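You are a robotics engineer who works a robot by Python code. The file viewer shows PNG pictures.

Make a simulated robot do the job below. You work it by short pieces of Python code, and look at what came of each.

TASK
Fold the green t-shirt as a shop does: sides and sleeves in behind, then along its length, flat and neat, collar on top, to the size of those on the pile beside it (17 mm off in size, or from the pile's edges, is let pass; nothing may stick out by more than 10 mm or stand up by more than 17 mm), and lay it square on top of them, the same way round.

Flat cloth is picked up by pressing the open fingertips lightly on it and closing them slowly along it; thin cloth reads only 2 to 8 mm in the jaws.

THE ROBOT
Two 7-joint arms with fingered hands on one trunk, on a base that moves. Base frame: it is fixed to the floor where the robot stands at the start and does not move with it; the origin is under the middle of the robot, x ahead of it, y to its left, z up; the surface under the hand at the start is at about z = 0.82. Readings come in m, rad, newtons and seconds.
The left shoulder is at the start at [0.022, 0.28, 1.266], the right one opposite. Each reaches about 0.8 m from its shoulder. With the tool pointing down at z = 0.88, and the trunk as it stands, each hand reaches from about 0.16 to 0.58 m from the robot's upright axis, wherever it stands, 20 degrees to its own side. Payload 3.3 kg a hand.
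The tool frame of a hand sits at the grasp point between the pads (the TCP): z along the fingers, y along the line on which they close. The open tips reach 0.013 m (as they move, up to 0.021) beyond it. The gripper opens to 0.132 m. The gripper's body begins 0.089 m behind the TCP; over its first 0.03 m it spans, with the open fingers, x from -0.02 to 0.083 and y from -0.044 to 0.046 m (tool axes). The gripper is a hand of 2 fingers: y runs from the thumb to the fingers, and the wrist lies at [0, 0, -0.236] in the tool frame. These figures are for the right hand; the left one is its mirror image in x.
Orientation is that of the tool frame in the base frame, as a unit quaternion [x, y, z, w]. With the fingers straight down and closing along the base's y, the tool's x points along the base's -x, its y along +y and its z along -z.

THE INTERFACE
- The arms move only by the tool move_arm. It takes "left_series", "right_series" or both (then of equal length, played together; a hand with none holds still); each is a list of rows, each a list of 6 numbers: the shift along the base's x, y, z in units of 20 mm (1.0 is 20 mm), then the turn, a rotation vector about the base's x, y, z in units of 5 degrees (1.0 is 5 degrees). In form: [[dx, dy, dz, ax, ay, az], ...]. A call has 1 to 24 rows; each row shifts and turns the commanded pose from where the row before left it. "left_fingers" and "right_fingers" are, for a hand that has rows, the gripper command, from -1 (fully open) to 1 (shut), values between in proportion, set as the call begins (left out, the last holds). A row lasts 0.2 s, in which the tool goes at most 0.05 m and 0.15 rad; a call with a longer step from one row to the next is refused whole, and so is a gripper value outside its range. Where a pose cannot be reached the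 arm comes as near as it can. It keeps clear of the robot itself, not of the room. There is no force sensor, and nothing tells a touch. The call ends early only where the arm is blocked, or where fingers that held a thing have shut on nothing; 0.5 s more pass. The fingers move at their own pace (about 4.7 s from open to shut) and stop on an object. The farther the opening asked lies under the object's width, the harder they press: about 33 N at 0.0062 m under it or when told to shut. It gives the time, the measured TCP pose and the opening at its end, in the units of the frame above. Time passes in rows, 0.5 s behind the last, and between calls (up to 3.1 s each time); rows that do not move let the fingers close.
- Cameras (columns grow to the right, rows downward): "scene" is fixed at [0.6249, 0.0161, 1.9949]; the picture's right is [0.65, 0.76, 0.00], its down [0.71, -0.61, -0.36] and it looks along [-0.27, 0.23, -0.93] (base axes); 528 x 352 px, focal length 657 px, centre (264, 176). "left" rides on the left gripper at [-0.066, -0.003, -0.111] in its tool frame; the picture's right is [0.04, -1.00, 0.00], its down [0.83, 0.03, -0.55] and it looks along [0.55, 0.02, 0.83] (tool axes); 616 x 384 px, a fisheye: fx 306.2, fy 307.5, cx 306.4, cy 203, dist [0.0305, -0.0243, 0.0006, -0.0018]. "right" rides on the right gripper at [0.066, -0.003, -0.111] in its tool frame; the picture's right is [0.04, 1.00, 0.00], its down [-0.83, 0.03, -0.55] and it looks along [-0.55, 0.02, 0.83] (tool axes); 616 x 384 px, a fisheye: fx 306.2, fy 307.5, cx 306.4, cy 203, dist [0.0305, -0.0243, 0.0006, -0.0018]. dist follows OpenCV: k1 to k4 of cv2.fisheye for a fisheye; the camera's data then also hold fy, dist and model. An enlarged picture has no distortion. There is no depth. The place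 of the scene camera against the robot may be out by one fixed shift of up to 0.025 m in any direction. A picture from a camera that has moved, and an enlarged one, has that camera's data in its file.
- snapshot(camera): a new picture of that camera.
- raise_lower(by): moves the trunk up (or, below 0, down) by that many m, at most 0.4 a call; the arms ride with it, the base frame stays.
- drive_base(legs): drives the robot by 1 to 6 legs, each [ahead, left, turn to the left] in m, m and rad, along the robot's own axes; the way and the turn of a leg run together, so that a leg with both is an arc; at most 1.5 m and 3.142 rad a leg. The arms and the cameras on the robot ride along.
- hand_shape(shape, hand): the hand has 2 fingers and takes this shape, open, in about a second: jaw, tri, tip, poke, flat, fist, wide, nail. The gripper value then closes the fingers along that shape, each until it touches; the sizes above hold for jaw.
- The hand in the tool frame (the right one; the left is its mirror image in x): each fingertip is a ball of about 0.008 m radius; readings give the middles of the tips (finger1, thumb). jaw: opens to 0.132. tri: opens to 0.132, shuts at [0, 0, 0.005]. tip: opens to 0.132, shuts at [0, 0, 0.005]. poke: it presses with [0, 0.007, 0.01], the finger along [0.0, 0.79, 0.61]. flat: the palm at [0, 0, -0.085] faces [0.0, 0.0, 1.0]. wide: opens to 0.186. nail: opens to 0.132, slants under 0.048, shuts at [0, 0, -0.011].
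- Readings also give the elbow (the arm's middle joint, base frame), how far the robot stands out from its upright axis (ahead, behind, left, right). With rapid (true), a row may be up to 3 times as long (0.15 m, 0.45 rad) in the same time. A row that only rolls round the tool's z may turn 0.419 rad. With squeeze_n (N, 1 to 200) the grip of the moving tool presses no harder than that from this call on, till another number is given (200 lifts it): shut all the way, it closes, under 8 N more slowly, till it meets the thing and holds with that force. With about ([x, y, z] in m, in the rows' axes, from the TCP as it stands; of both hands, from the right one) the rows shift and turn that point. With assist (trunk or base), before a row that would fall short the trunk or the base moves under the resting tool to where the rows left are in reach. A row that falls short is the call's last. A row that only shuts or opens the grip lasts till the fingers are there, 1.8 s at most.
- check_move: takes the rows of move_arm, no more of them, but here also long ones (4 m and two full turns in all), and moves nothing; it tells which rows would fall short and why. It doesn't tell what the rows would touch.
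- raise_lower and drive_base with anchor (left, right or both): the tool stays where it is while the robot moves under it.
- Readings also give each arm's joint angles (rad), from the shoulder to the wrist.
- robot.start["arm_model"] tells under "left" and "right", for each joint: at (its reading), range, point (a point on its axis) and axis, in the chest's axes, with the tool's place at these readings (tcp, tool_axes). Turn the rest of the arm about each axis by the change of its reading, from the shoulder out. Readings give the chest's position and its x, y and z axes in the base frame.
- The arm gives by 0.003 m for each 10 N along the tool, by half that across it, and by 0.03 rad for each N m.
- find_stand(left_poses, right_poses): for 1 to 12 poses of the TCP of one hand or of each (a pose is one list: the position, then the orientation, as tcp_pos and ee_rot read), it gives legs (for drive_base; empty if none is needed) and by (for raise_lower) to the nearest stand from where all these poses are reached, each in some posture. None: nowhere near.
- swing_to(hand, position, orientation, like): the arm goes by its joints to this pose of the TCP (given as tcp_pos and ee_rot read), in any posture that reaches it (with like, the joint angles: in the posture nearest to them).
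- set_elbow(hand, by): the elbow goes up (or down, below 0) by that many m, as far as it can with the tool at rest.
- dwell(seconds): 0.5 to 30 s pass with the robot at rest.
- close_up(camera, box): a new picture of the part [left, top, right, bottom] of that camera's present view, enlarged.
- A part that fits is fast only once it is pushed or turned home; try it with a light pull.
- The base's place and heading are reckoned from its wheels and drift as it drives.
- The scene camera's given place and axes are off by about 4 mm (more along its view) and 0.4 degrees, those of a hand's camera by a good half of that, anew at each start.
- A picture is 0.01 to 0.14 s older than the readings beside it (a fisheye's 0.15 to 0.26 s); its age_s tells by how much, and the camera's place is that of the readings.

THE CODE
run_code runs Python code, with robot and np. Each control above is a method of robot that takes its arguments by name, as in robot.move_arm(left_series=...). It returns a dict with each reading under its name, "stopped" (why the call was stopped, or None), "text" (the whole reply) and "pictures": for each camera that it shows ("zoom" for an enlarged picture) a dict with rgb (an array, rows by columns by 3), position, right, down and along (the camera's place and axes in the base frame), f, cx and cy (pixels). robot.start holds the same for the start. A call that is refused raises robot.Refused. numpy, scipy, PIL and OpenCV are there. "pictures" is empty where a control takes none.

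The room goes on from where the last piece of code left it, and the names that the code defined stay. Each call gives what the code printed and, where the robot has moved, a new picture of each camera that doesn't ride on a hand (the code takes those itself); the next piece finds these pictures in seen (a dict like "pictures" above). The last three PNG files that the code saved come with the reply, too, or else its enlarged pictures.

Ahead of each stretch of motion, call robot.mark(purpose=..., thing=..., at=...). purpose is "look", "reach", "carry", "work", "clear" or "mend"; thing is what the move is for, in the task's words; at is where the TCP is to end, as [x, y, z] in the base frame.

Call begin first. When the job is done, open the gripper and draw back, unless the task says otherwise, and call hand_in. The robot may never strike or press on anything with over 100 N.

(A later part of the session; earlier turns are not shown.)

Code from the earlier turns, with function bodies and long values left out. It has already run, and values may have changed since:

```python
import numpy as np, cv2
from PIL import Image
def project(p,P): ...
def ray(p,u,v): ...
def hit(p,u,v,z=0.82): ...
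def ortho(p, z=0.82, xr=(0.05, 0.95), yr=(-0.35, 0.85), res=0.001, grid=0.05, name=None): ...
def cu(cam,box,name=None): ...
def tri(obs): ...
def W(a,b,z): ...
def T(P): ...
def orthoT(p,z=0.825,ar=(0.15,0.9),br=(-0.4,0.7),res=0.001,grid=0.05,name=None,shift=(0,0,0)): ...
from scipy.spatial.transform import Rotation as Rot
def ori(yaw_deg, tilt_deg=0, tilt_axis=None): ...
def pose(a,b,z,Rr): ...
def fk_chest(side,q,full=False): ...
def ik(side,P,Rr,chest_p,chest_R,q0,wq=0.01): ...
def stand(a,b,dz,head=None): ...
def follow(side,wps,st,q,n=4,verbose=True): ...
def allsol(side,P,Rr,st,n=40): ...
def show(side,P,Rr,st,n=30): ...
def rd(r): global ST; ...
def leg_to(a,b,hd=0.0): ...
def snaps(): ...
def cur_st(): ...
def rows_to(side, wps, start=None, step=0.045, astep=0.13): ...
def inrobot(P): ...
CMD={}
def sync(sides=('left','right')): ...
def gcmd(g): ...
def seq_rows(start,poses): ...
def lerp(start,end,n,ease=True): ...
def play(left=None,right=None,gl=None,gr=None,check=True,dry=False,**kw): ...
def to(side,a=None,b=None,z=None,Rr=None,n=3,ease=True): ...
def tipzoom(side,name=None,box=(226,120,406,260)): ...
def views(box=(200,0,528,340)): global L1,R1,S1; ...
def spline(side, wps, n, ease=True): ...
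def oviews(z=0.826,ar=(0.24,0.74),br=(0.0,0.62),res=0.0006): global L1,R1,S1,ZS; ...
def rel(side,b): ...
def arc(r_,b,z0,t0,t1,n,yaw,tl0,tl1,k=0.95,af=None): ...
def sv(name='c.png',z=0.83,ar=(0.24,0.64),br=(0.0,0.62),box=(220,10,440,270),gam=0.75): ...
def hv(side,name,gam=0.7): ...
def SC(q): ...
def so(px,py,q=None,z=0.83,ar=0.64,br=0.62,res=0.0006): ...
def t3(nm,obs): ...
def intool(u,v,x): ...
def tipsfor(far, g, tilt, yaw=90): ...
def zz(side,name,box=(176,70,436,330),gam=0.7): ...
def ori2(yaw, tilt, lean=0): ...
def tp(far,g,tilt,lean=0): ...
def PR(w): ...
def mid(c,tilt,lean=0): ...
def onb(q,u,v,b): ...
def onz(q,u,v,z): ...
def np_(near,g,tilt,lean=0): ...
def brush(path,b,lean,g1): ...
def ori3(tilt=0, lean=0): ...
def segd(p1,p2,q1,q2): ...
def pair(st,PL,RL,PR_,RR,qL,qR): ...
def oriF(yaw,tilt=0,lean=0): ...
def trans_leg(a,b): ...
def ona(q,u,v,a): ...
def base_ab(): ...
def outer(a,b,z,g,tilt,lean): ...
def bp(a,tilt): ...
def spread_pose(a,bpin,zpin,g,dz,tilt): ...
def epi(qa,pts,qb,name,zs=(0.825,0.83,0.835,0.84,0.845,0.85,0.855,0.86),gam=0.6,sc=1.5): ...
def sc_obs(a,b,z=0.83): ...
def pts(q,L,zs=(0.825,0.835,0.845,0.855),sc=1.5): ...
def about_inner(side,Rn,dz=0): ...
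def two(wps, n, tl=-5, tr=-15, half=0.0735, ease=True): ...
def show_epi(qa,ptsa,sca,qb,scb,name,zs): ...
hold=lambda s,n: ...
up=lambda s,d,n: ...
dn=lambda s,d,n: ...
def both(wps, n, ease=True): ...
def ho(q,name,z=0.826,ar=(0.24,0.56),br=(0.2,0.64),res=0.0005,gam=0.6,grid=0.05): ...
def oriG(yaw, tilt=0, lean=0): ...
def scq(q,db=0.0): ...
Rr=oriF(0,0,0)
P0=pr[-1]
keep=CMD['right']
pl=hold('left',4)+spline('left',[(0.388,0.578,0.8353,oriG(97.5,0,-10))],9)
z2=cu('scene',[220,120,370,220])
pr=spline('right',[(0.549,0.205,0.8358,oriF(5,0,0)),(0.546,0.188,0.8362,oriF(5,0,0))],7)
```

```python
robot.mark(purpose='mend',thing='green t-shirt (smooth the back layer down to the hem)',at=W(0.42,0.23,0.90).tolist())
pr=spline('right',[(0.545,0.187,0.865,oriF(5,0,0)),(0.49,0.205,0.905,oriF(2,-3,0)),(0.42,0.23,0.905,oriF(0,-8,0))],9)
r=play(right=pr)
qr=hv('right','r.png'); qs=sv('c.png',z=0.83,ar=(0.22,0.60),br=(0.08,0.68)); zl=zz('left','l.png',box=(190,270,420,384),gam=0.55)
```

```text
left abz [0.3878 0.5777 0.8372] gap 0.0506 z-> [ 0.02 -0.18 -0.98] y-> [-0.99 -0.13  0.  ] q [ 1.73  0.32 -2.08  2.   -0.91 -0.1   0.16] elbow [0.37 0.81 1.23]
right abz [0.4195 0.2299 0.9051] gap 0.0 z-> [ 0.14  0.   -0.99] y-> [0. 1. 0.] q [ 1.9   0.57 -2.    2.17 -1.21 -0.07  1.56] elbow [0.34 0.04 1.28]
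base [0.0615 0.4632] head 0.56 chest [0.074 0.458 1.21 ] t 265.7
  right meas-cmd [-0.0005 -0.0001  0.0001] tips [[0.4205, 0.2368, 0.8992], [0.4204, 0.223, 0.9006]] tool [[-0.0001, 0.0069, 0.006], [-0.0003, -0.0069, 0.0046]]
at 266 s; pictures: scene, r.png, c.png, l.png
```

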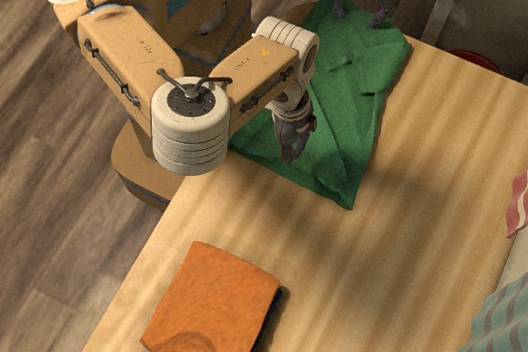

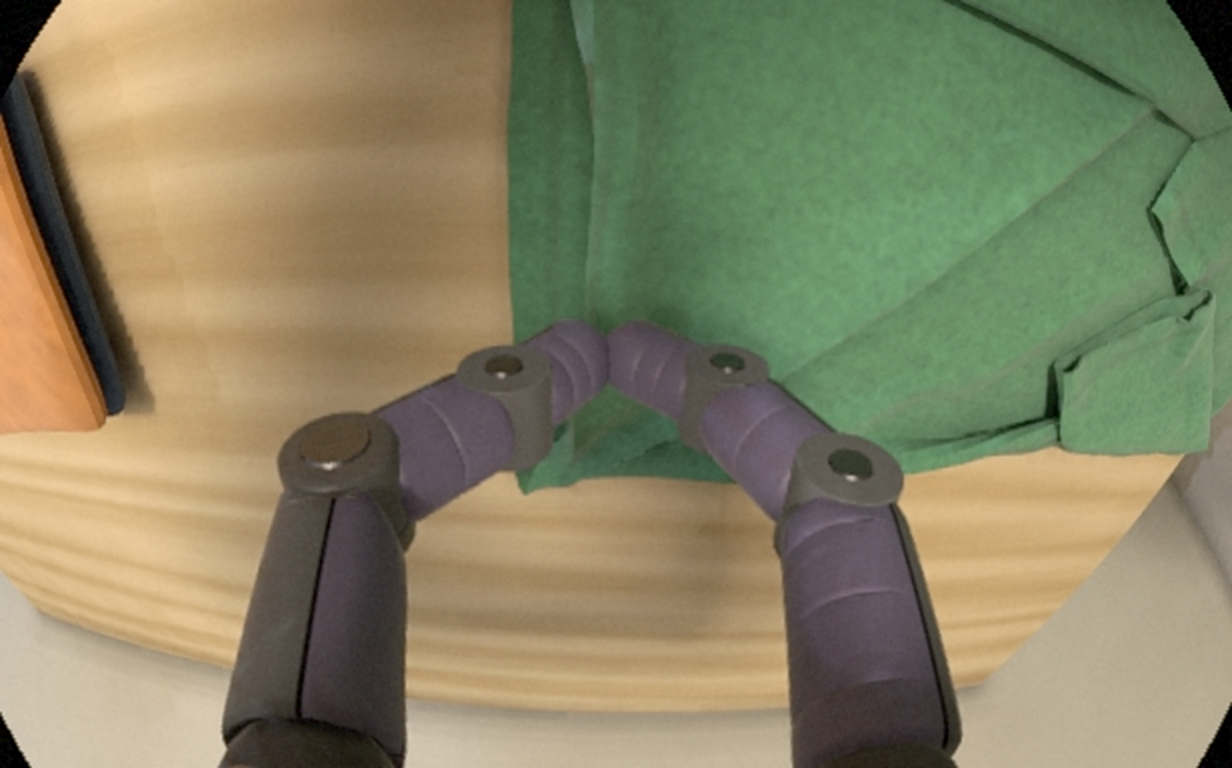

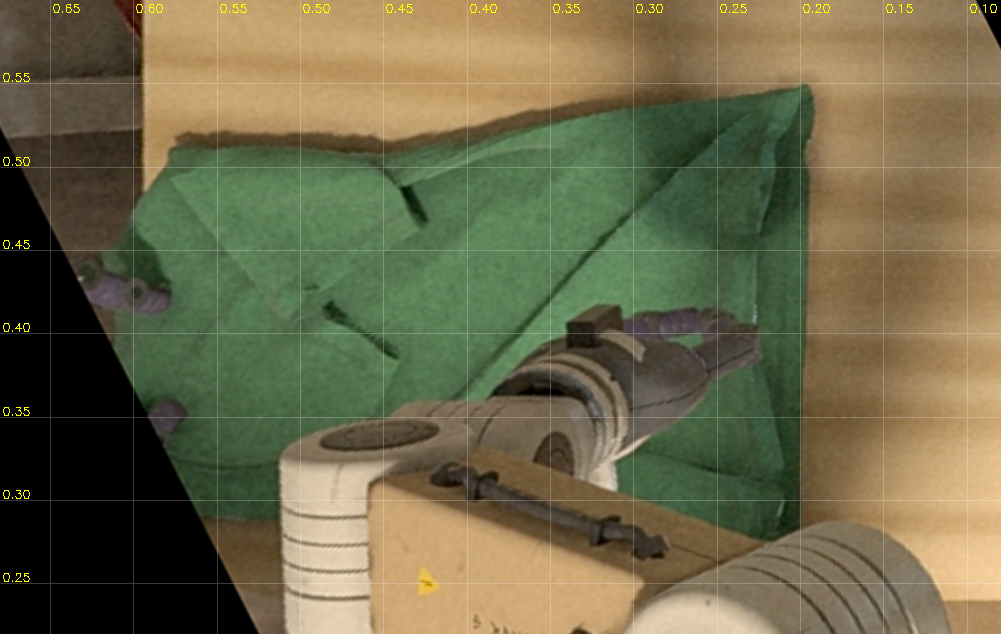

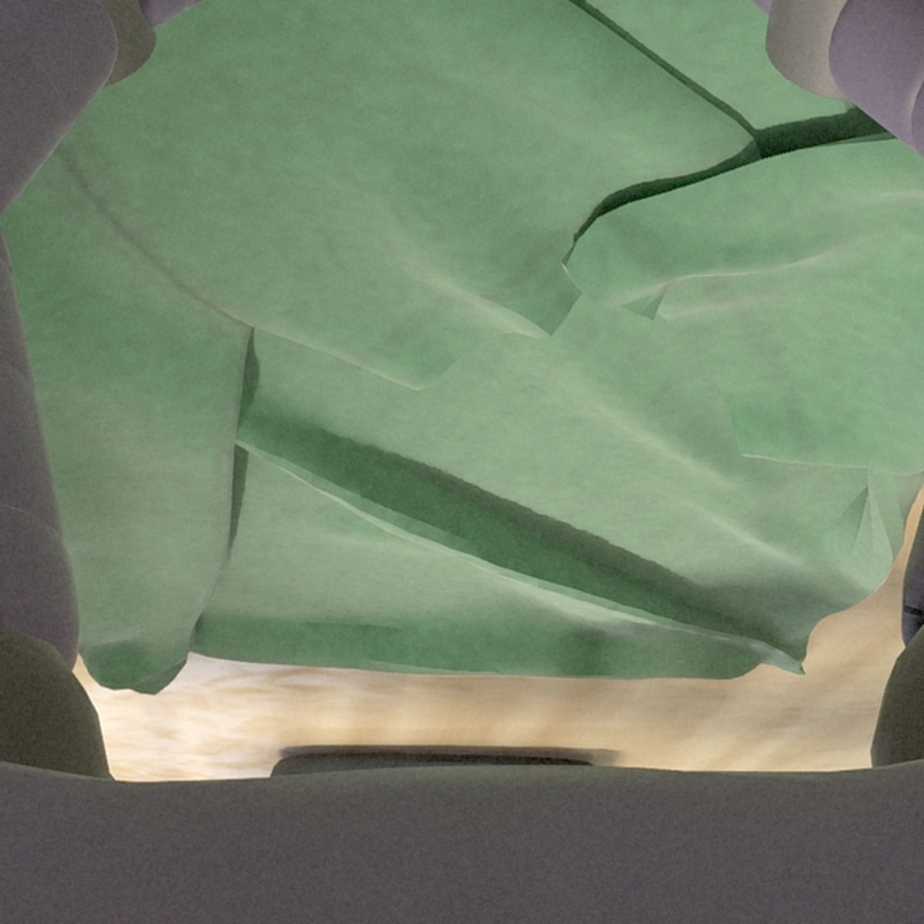

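```python
R90=oriF(90,0,0)
pr=spline('right',[(0.405,0.243,0.885,oriF(60,-2,0)),(0.392,0.247,0.858,R90),(0.392,0.247,0.8352,R90)],15)
r=play(right=pr,gr=0.06)
if r:
    pr=spline('right',[(0.384,0.221,0.8352,R90)],7)
    r=play(right=pr)
    qr=hv('right','r.png'); zl=zz('left','l.png',box=(190,270,420,384),gam=0.55)
```

```text
Traceback (most recent call last):
  File "code146", line 3, in <module>
    r=play(right=pr,gr=0.06)
  File "code30", line 30, in play
    r=robot.move_arm(**args,**kw); rd(r)
Refused: row 2 steps farther than a row can; nothing moved
at 266 s; pictures: scene
```

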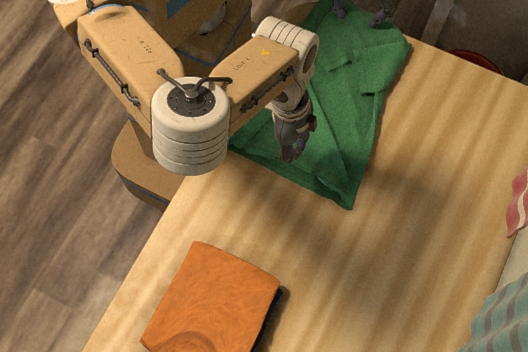

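```python
from scipy.spatial.transform import Slerp
def glide(side,wps,Rend,n,nrot=None,ease=True):
    # positions along a spline, the turn spread evenly over the first nrot rows
    R0=CMD[side][1]; p=spline(side,[(w[0],w[1],w[2],R0) for w in wps],n,ease)
    nrot=nrot or n; sl=Slerp([0,1],Rot.concatenate([R0,Rend]))
    return [(p[k][0],sl(min(1,(k+1)/nrot))) for k in range(n)]
pr=glide('right',[(0.403,0.243,0.885),(0.392,0.247,0.858),(0.392,0.247,0.8352)],R90,16,11)
r=play(right=pr,gr=0.06)
if r:
    pr=spline('right',[(0.384,0.221,0.8352,R90)],7)
    r=play(right=pr)
    qr=hv('right','r.png'); zl=zz('left','l.png',box=(190,270,420,384),gam=0.55)
```

```text
left abz [0.3878 0.5779 0.8372] gap 0.0506 z-> [ 0.02 -0.18 -0.98] y-> [-0.99 -0.13  0.  ] q [ 1.73  0.32 -2.08  1.99 -0.91 -0.1   0.16] elbow [0.37 0.81 1.24]
right abz [0.3918 0.2473 0.8365] gap 0.0614 z-> [ 0.  0. -1.] y-> [-1. -0. -0.] q [ 1.77  0.45 -2.14  2.04 -1.06 -0.07 -0.05] elbow [0.36 0.07 1.24]
base [0.0615 0.4632] head 0.56 chest [0.074 0.459 1.21 ] t 269.3
  right meas-cmd [-0.0002  0.0003  0.0013] tips [[0.3534, 0.2469, 0.8315], [0.4309, 0.2471, 0.832]] tool [[0.0003, 0.0385, 0.005], [0.0003, -0.039, 0.0045]]
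left abz [0.3877 0.5778 0.8372] gap 0.0506 z-> [ 0.02 -0.18 -0.98] y-> [-0.99 -0.13  0.  ] q [ 1.73  0.32 -2.08  1.99 -0.91 -0.1   0.16] elbow [0.37 0.81 1.24]
right abz [0.3835 0.221  0.8363] gap 0.0607 z-> [ 0.  0. -1.] y-> [-1. -0. -0.] q [ 1.78  0.55 -2.17  2.09 -1.06 -0.1  -0.09] elbow [0.35 0.05 1.24]
base [0.0615 0.4632] head 0.56 chest [0.074 0.458 1.21 ] t 271.2
  right meas-cmd [-0.0005 -0.      0.0011] tips [[0.3459, 0.2211, 0.831], [0.4226, 0.2208, 0.8319]] tool [[-0.0002, 0.0377, 0.0052], [0.0003, -0.039, 0.0045]]
at 272 s; pictures: scene, r.png, l.png
```

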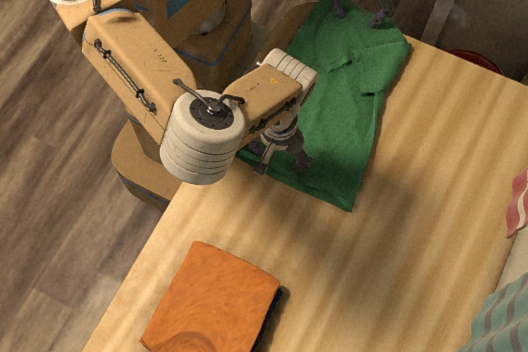

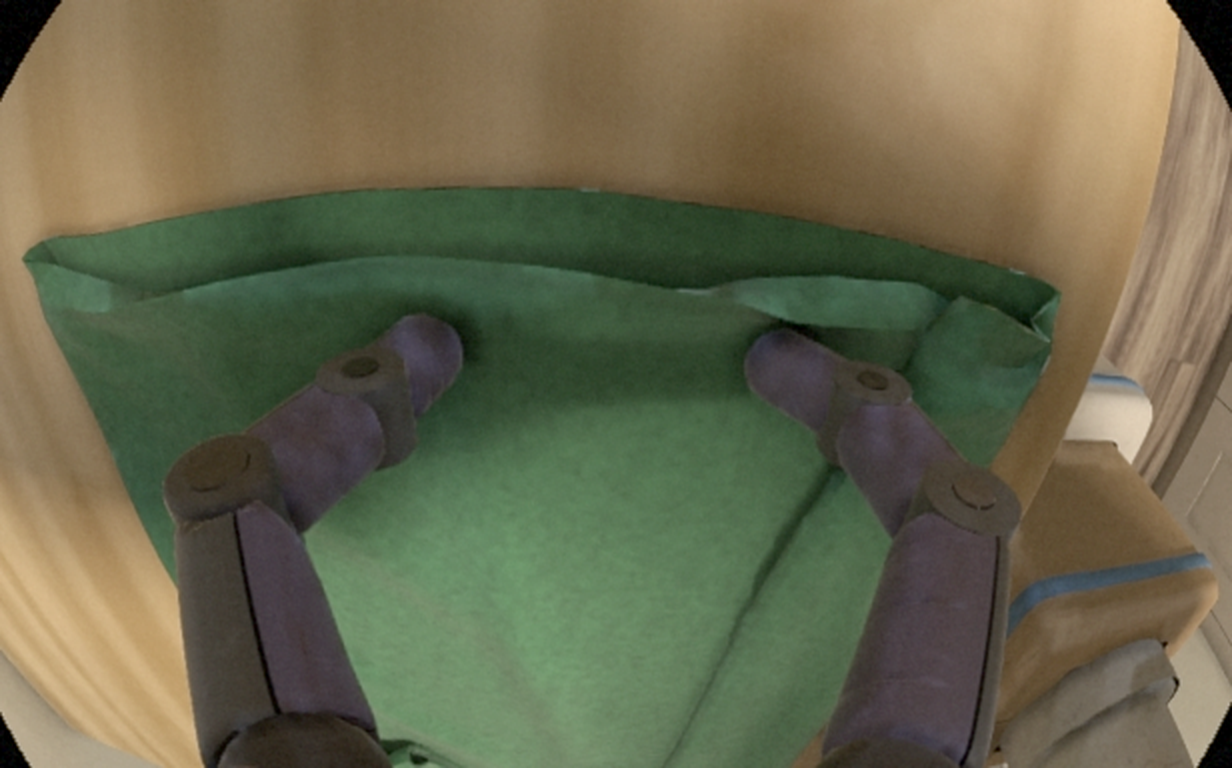

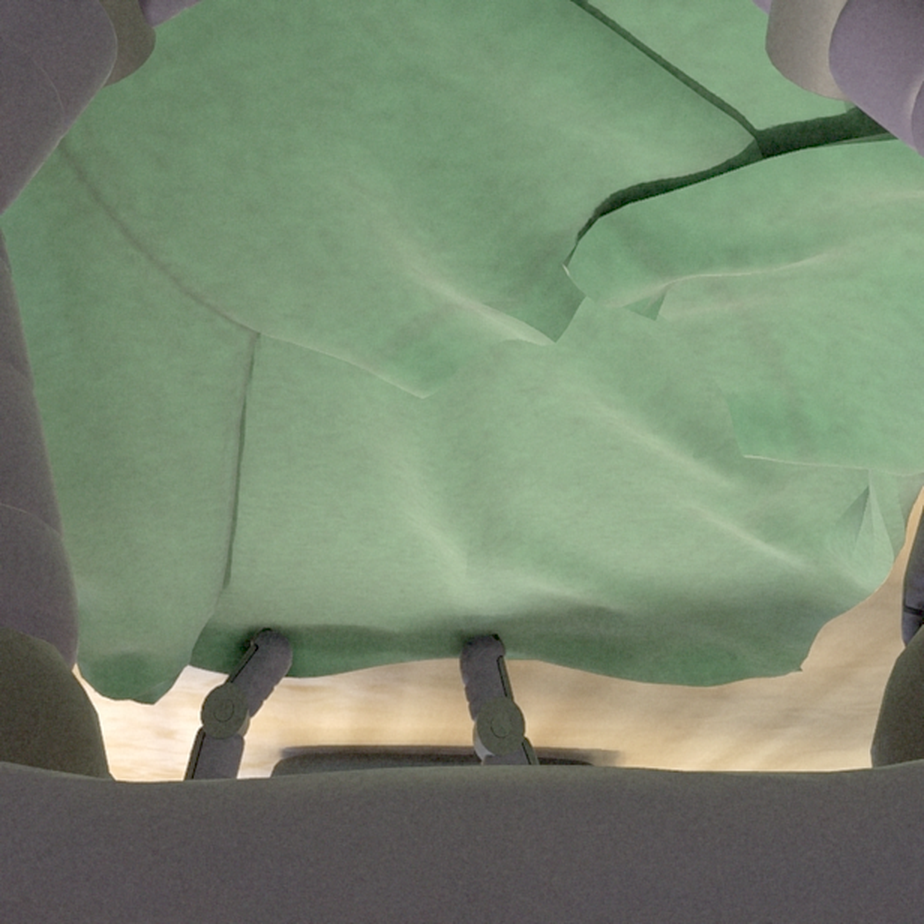

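```python
robot.mark(purpose='reach',thing='green t-shirt (far cuff and far hem corner)',at=W(0.415,0.505,0.885).tolist())
Rl=oriG(120,0,-6)
pl=glide('left',[(0.389,0.576,0.868),(0.405,0.535,0.892),(0.418,0.51,0.89)],Rl,11,9)
pr=glide('right',[(0.386,0.221,0.865),(0.46,0.215,0.892),(0.535,0.21,0.885)],R90,11)
r=play(left=pl,right=pr,gl=0.028,gr=0.03)
zr=zz('right','r.png',box=(200,20,420,240),gam=0.55); zl=zz('left','l.png',box=(190,30,430,270),gam=0.55)
qs=sv('c.png',z=0.83,ar=(0.22,0.60),br=(0.08,0.68))
```

```text
STOPPED stopped in row 4 (left hand): the held thing left the tool; the commanded pose is now the measured one
left abz [0.3893 0.5757 0.8697] gap 0.0276 z-> [ 0.04 -0.14 -0.99] y-> [-0.96 -0.3   0.01] q [ 1.8   0.29 -2.02  2.04 -1.01 -0.05  0.42] elbow [0.37 0.8  1.26]
right abz [0.4038 0.2201 0.8803] gap 0.0257 z-> [ 0.  0. -1.] y-> [-1. -0. -0.] q [ 1.91  0.55 -2.14  2.08 -1.09  0.05 -0.11] elbow [0.34 0.05 1.28]
base [0.0615 0.4632] head 0.56 chest [0.075 0.458 1.211] t 272.8
  left meas-cmd [0. 0. 0.] tips [[0.3701, 0.5691, 0.8645], [0.4104, 0.581, 0.8646]] tool [[-0.0001, 0.0203, 0.0053], [0.0005, -0.0218, 0.0051]]
  right meas-cmd [0. 0. 0.] tips [[0.3882, 0.2201, 0.8762], [0.4242, 0.2201, 0.8765]] tool [[0.0, 0.0156, 0.0041], [0.0001, -0.0204, 0.0038]]
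at 273 s; pictures: scene, r.png, l.png, c.png
```

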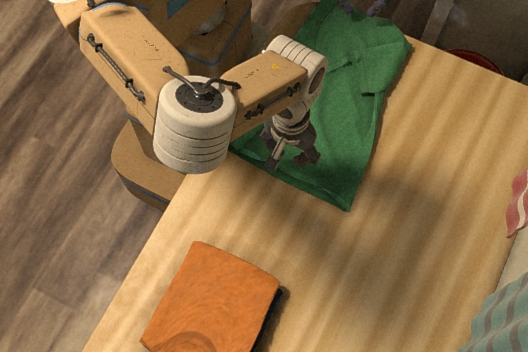

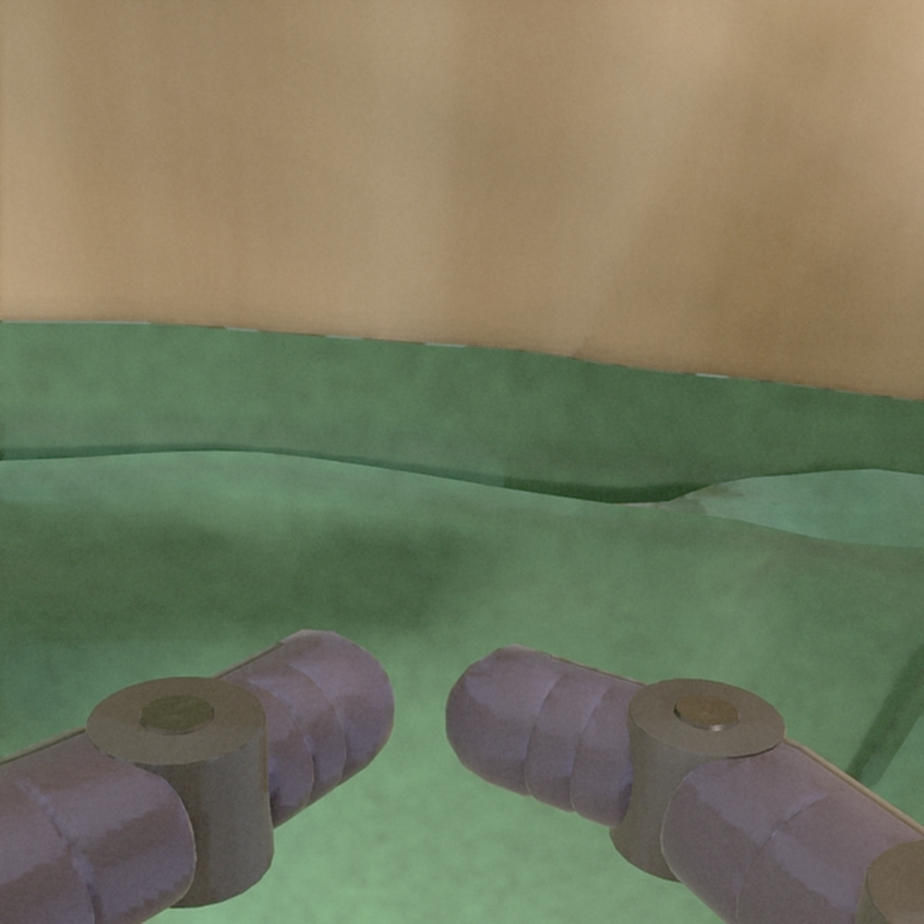

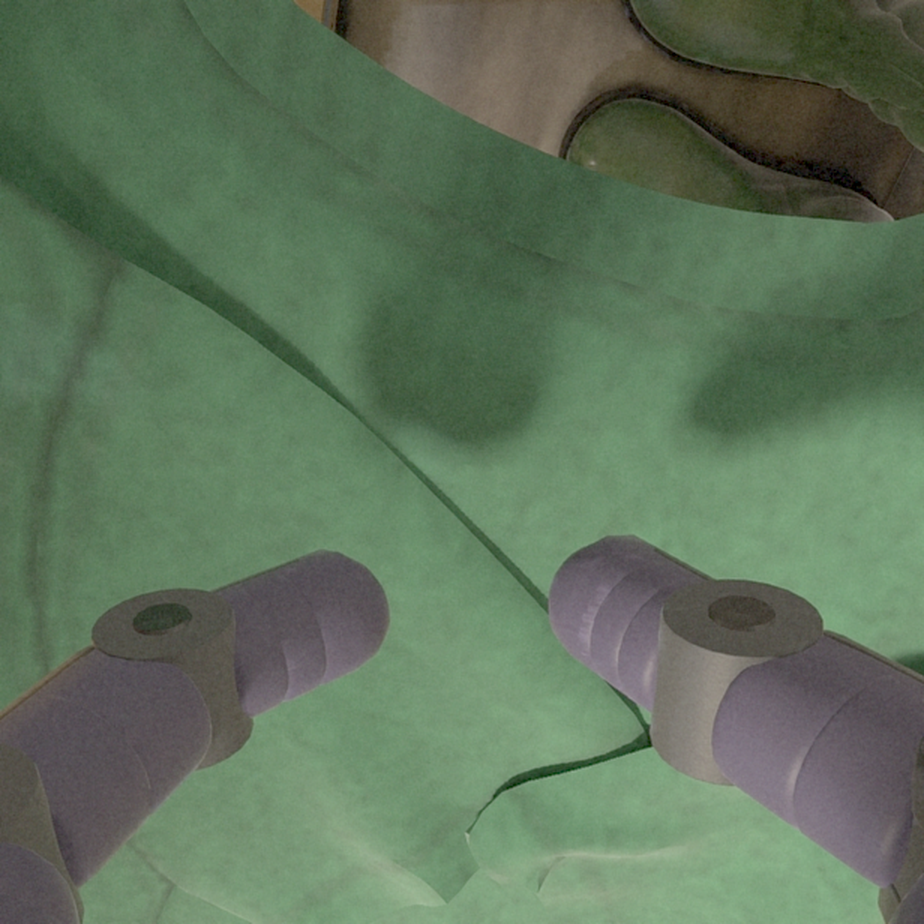

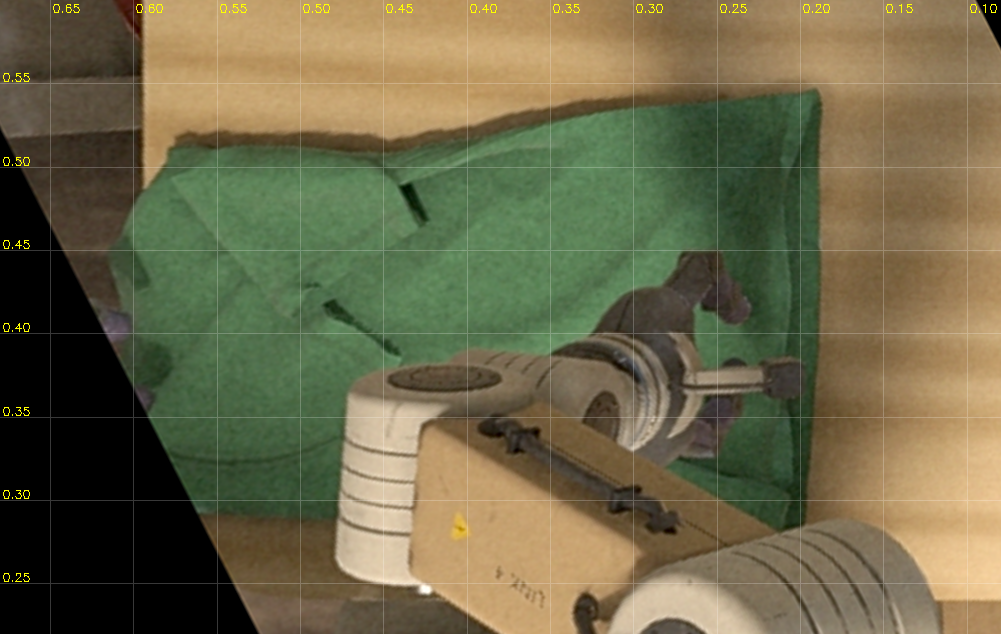

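```python
pl=glide('left',[(0.405,0.54,0.89),(0.418,0.51,0.888)],Rl,8,6)
pr=glide('right',[(0.47,0.215,0.892),(0.535,0.21,0.885)],R90,8)
r=play(left=pl,right=pr,gl=0.028,gr=0.03)
zr=zz('right','r.png',box=(200,20,420,240),gam=0.55); zl=zz('left','l.png',box=(190,30,430,270),gam=0.55)
z2=cu('scene',[300,35,420,125]); Image.fromarray((255*(z2['rgb']/255.)**0.55).astype(np.uint8)).resize((1320,880),Image.LANCZOS).save('s.png')
```

```text
left abz [0.4185 0.5111 0.8877] gap 0.0281 z-> [ 0.05 -0.09 -0.99] y-> [-0.87 -0.5  -0.  ] q [ 1.81  0.04 -1.94  1.75 -1.1   0.08  0.66] elbow [0.38 0.73 1.26]
right abz [0.5354 0.2098 0.8851] gap 0.0293 z-> [ 0.  0. -1.] y-> [-1. -0. -0.] q [ 1.85  0.35 -2.19  1.36 -1.09  0.34 -0.55] elbow [0.37 0.1  1.27]
base [0.0615 0.4632] head 0.56 chest [0.075 0.458 1.211] t 275.5
  left meas-cmd [ 0.0005  0.0011 -0.0003] tips [[0.3994, 0.4994, 0.8829], [0.4391, 0.5221, 0.8827]] tool [[0.0001, 0.0225, 0.0048], [0.0002, -0.0233, 0.0051]]
  right meas-cmd [ 0.0004 -0.0002  0.0001] tips [[0.5132, 0.2098, 0.8804], [0.5583, 0.2105, 0.8797]] tool [[0.0, 0.0222, 0.0047], [-0.0006, -0.0229, 0.0055]]
at 276 s; pictures: scene, r.png, l.png, s.png
```

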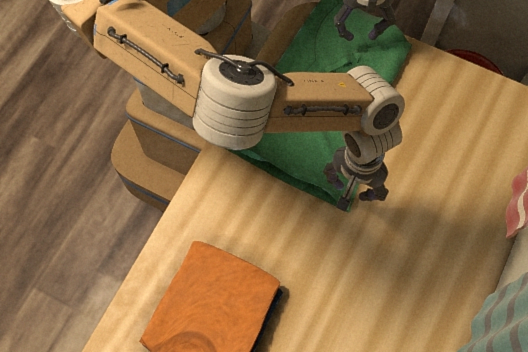

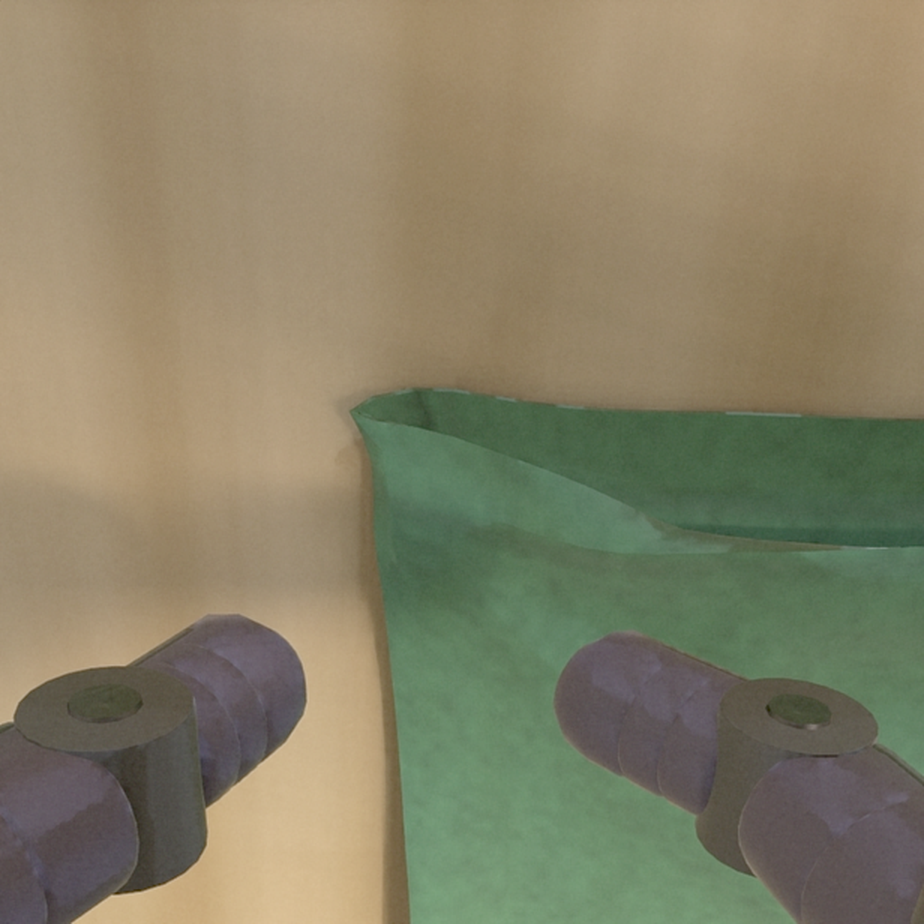

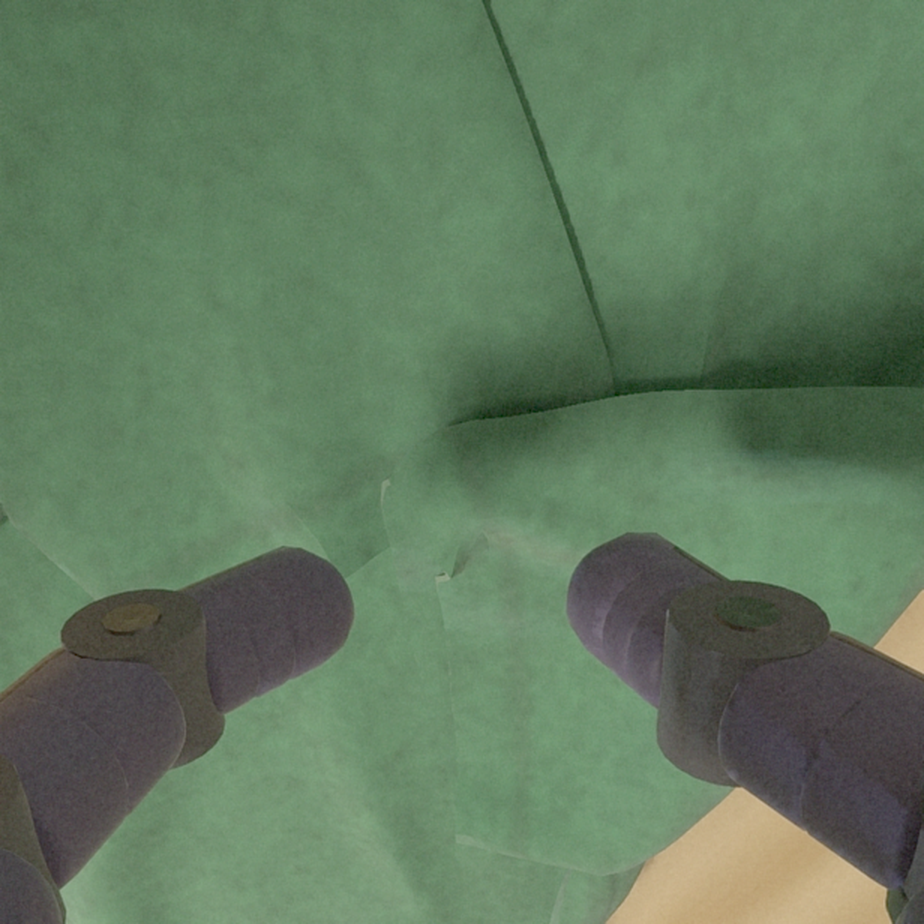

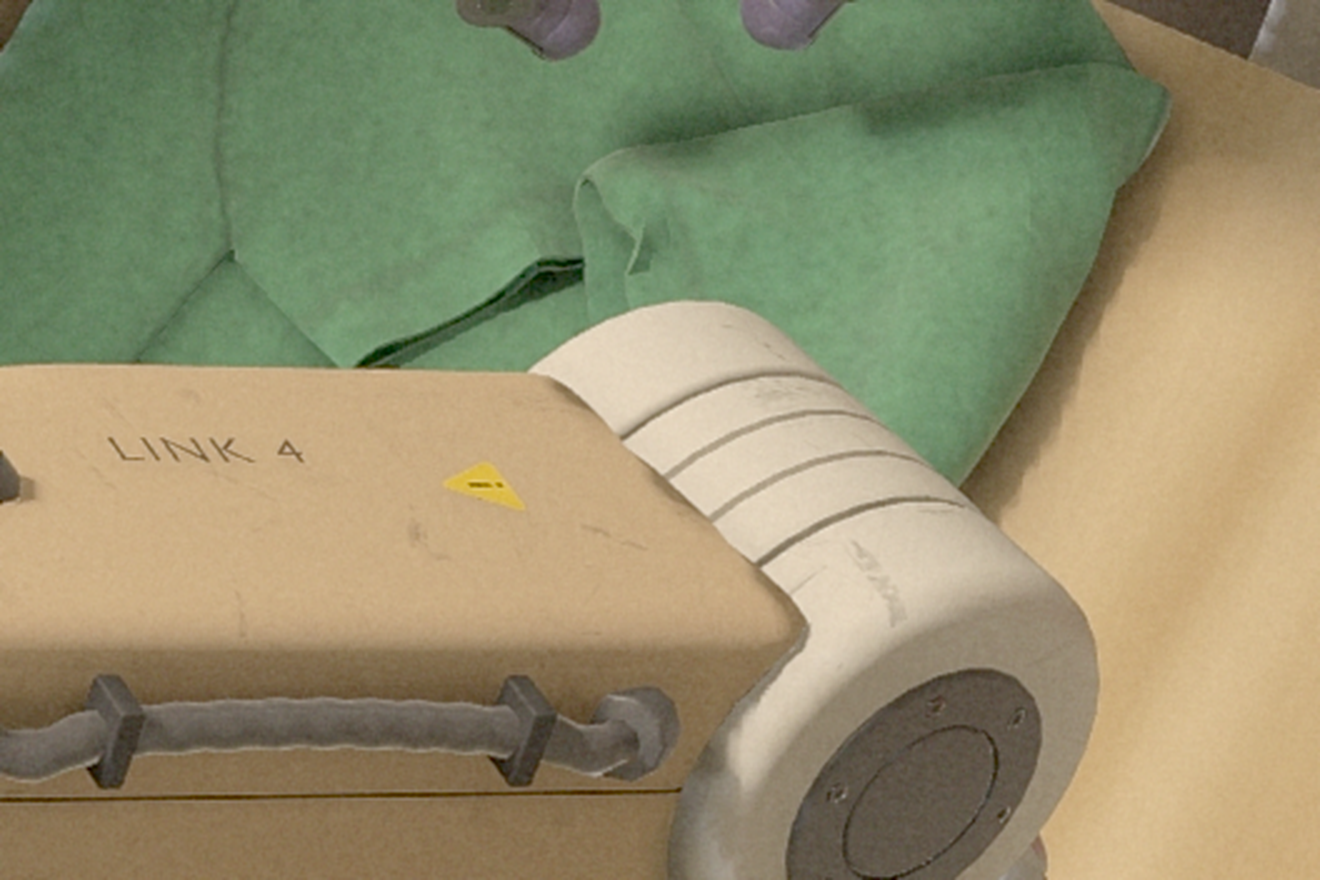

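```python
S2=scq(z2)
t3('cuff corner',[(zl,385/1.5,483/1.5),(S2,583/2.5,178/2.5)])
t3('top layer kink',[(zl,440/1.5,578/1.5),(S2,628/2.5,272/2.5)])
t3('near cuff cross',[(zl,388/1.5,547/1.5),(S2,583/2.5,262/2.5)])
pts(zl,[('top edge',450,425),('top edge',620,392),('top edge',900,386),('cuff low',457,838),('armpit',565,873),('near cuff top',706,375),('edge',920,600),('edge',640,865)],zs=(0.826,0.832,0.838))
pts(zr,[('corner',350,412),('seam',372,455),('seam',388,620),('seam',408,900),('front hem',430,390),('front hem',900,420),('back hem',520,460),('back hem',660,525)],zs=(0.822,0.828,0.834,0.84))
```

```text
cuff corner [0.4114 0.5003 0.8363] [0.0006 0.0006]
top layer kink [0.4292 0.4857 0.8341] [0.0012 0.0012]
near cuff cross [0.4189 0.4854 0.8305] [0.0006 0.0006]
top edge [[0.419, 0.511], [0.418, 0.513], [0.417, 0.516]]
top edge [[0.443, 0.53], [0.44, 0.532], [0.438, 0.534]]
top edge [[0.485, 0.554], [0.482, 0.554], [0.478, 0.555]]
cuff low [[0.472, 0.415], [0.469, 0.421], [0.466, 0.427]]
armpit [[0.503, 0.416], [0.499, 0.422], [0.494, 0.428]]
near cuff top [[0.454, 0.54], [0.452, 0.541], [0.449, 0.542]]
edge [[0.522, 0.521], [0.516, 0.523], [0.511, 0.526]]
edge [[0.518, 0.427], [0.513, 0.433], [0.508, 0.438]]
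corner [[0.551, 0.191], [0.55, 0.19], [0.55, 0.188], [0.549, 0.186]]
seam [[0.547, 0.198], [0.547, 0.196], [0.546, 0.194], [0.546, 0.192]]
seam [[0.544, 0.227], [0.544, 0.224], [0.544, 0.221], [0.544, 0.218]]
seam [[0.539, 0.29], [0.539, 0.285], [0.539, 0.28], [0.539, 0.275]]
front hem [[0.538, 0.187], [0.538, 0.186], [0.538, 0.184], [0.538, 0.183]]
front hem [[0.464, 0.189], [0.467, 0.187], [0.469, 0.186], [0.472, 0.184]]
back hem [[0.523, 0.198], [0.524, 0.196], [0.524, 0.194], [0.525, 0.192]]
back hem [[0.499, 0.208], [0.501, 0.205], [0.502, 0.203], [0.503, 0.201]]
at 276 s; pictures: none, as the robot has not moved
```

```python
Rl2=oriG(120,4,-4)
pl=spline('left',[(0.4195,0.5035,0.862,Rl2),(0.4195,0.503,0.8402,Rl2)],6)
pr=spline('right',[(0.5445,0.211,0.86,R90),(0.5445,0.211,0.8342,R90)],6)
r=play(left=pl,right=pr)
zr=zz('right','r.png',box=(220,100,400,250),gam=0.55); zl=zz('left','l.png',box=(220,100,400,250),gam=0.55)
z2=cu('scene',[315,30,390,85]); Image.fromarray((255*(z2['rgb']/255.)**0.55).astype(np.uint8)).resize((1320,880),Image.LANCZOS).save('s.png')
```

```text
left abz [0.4197 0.5042 0.8404] gap 0.0283 z-> [-0.02 -0.1  -0.99] y-> [-0.87 -0.5   0.07] q [ 1.69 -0.   -2.    1.58 -1.04  0.11  0.53] elbow [0.38 0.71 1.23]
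right abz [0.5449 0.211  0.836 ] gap 0.03 z-> [ 0.  0. -1.] y-> [-1. -0. -0.] q [ 1.72  0.3  -2.23  1.21 -1.02  0.32 -0.6 ] elbow [0.38 0.12 1.23]
base [0.0615 0.4632] head 0.56 chest [0.075 0.458 1.211] t 277.0
  left meas-cmd [0.0002 0.0012 0.0002] tips [[0.4001, 0.4924, 0.8372], [0.4379, 0.5142, 0.8349]] tool [[0.0001, 0.0225, 0.0048], [0.0, -0.0211, 0.004]]
  right meas-cmd [0.0004 0.     0.0018] tips [[0.5229, 0.211, 0.8314], [0.5678, 0.2117, 0.8305]] tool [[0.0, 0.022, 0.0046], [-0.0006, -0.0229, 0.0055]]
at 277 s; pictures: scene, r.png, l.png, s.png
```

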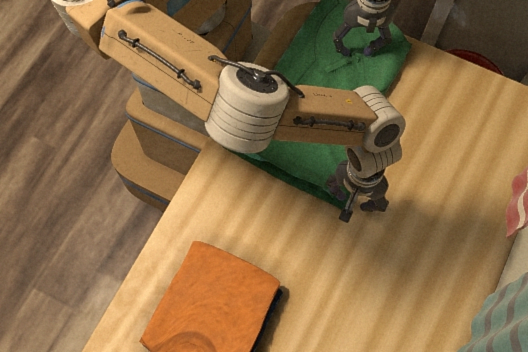

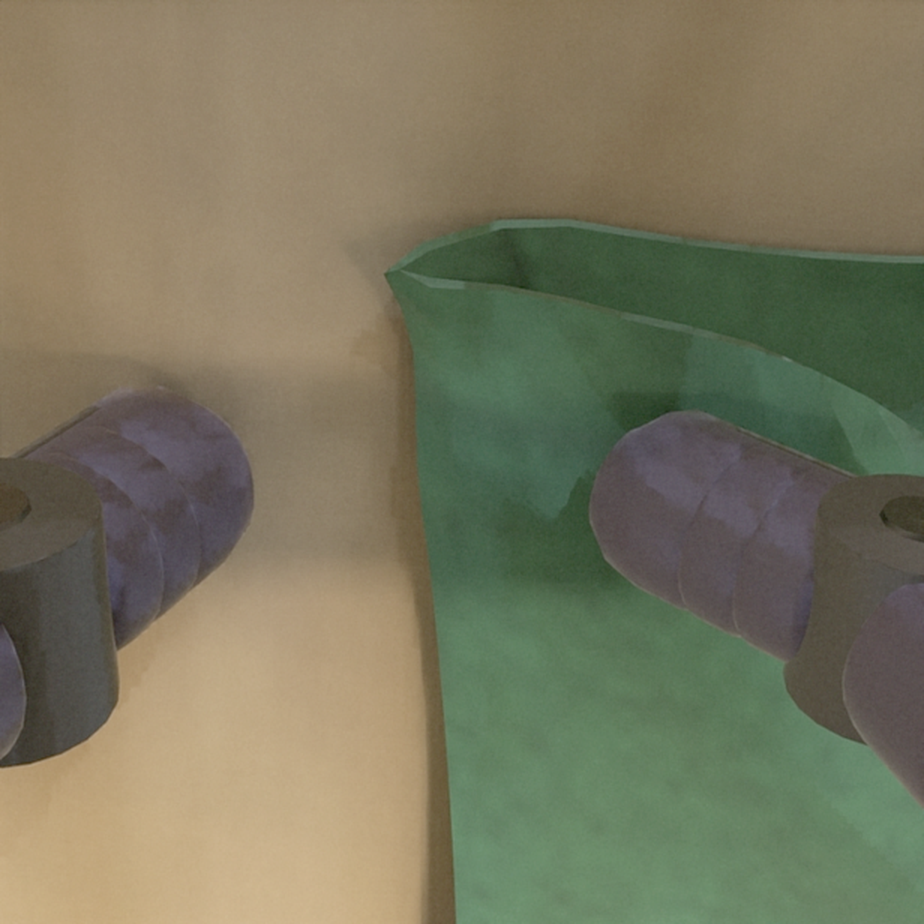

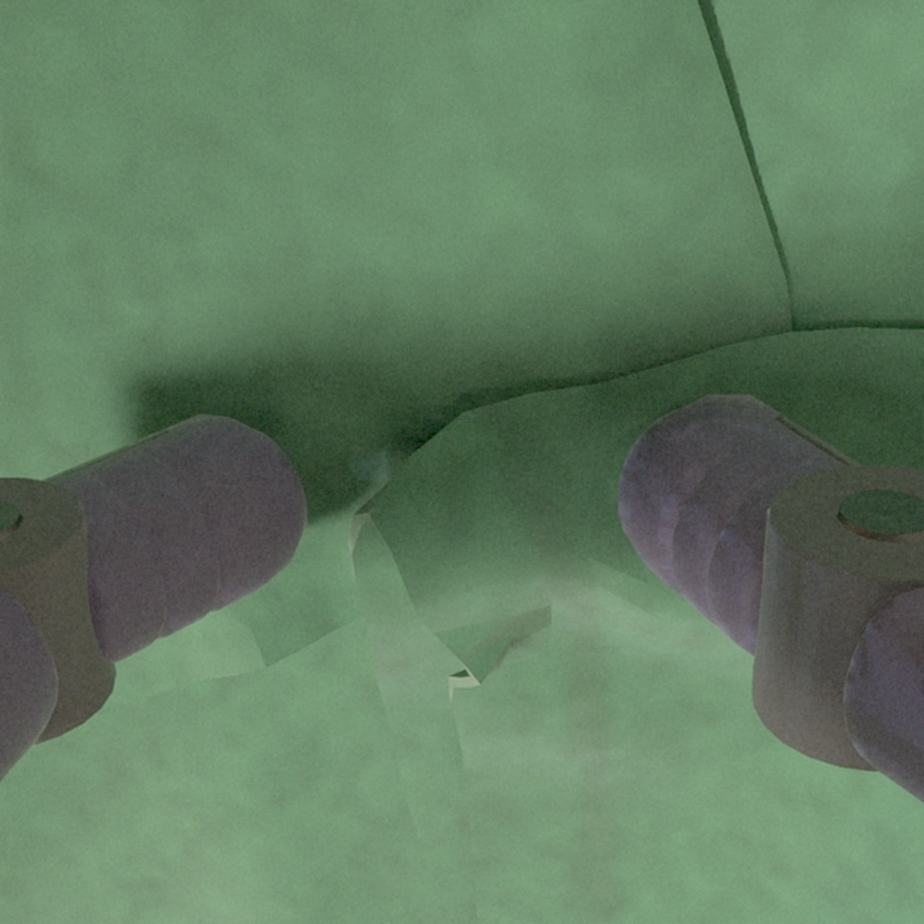

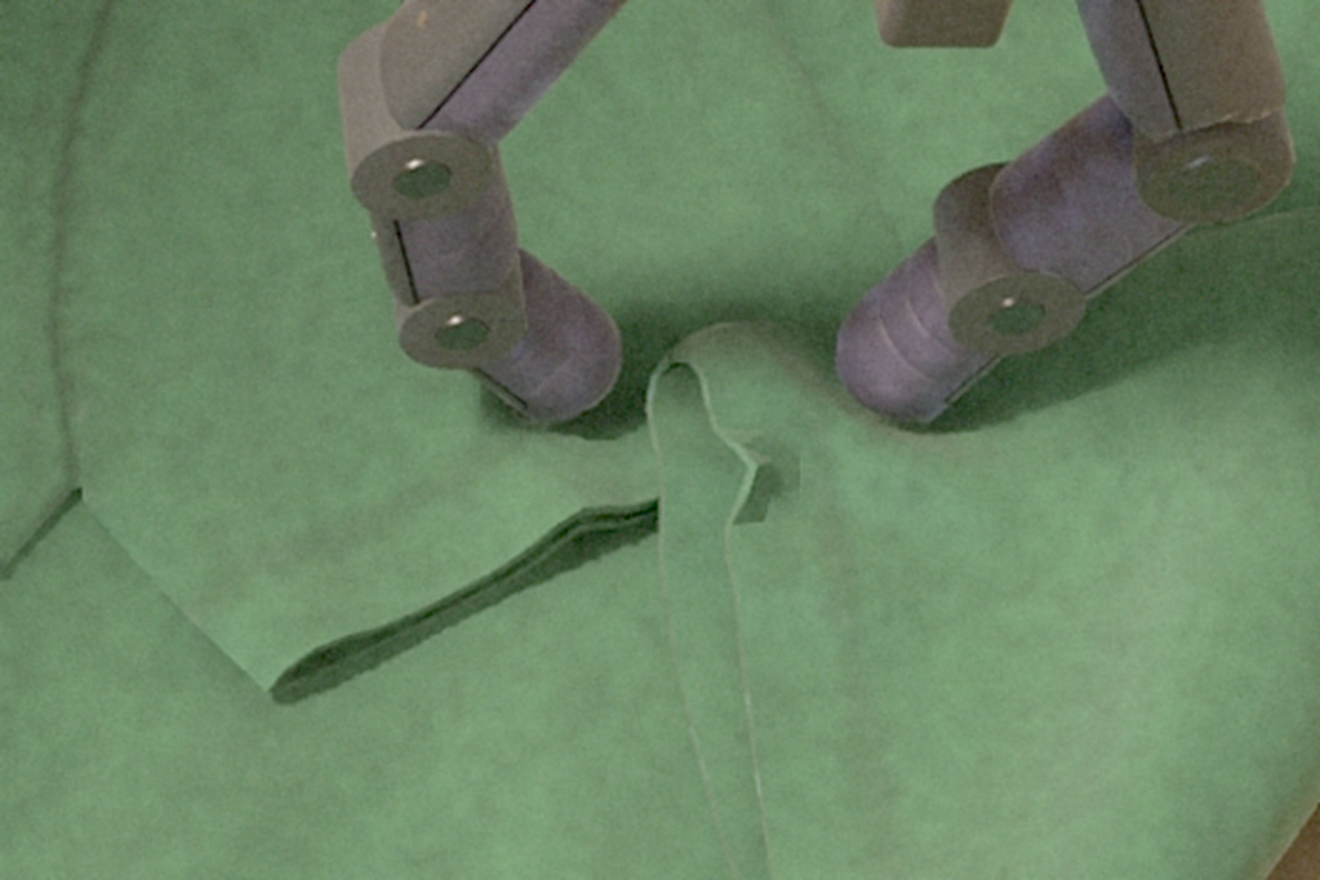

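```python
robot.mark(purpose='work',thing='green t-shirt (pinch the far cuff and hem corner)',at=CMD['left'][0].tolist())
R93=oriF(90,3.2,0)
pr=to('right',z=0.8332,Rr=R93,n=1)*7
pl=to('left',z=0.8398,n=1)*7
r=play(left=pl,right=pr,gl=0.0,gr=0.0)
zr=zz('right','r.png',box=(220,100,400,250),gam=0.55); zl=zz('left','l.png',box=(220,100,400,250),gam=0.55)
z2=cu('scene',[315,30,390,85]); Image.fromarray((255*(z2['rgb']/255.)**0.55).astype(np.uint8)).resize((1320,880),Image.LANCZOS).save('s.png')
```

```text
left abz [0.4206 0.5045 0.84  ] gap 0.0 z-> [-0.02 -0.1  -0.99] y-> [-0.87 -0.5   0.07] q [ 1.69 -0.   -2.    1.57 -1.04  0.11  0.53] elbow [0.38 0.71 1.23]
right abz [0.5463 0.2114 0.8349] gap 0.0029 z-> [-0.05 -0.   -1.  ] y-> [-1.   -0.    0.05] q [ 1.69  0.24 -2.21  1.07 -1.08  0.4  -0.69] elbow [0.38 0.13 1.22]
base [0.0615 0.4632] head 0.56 chest [0.075 0.458 1.211] t 279.0
  left meas-cmd [0.0011 0.0015 0.0002] tips [[0.4149, 0.5014, 0.8338], [0.4291, 0.5096, 0.8346]] tool [[-0.0006, 0.0061, 0.0066], [-0.0005, -0.0102, 0.0047]]
  right meas-cmd [0.0018 0.0004 0.0017] tips [[0.5342, 0.2109, 0.8314], [0.55, 0.2119, 0.8302]] tool [[0.0005, 0.0119, 0.0041], [-0.0005, -0.004, 0.0045]]
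at 279 s; pictures: scene, r.png, l.png, s.png
```

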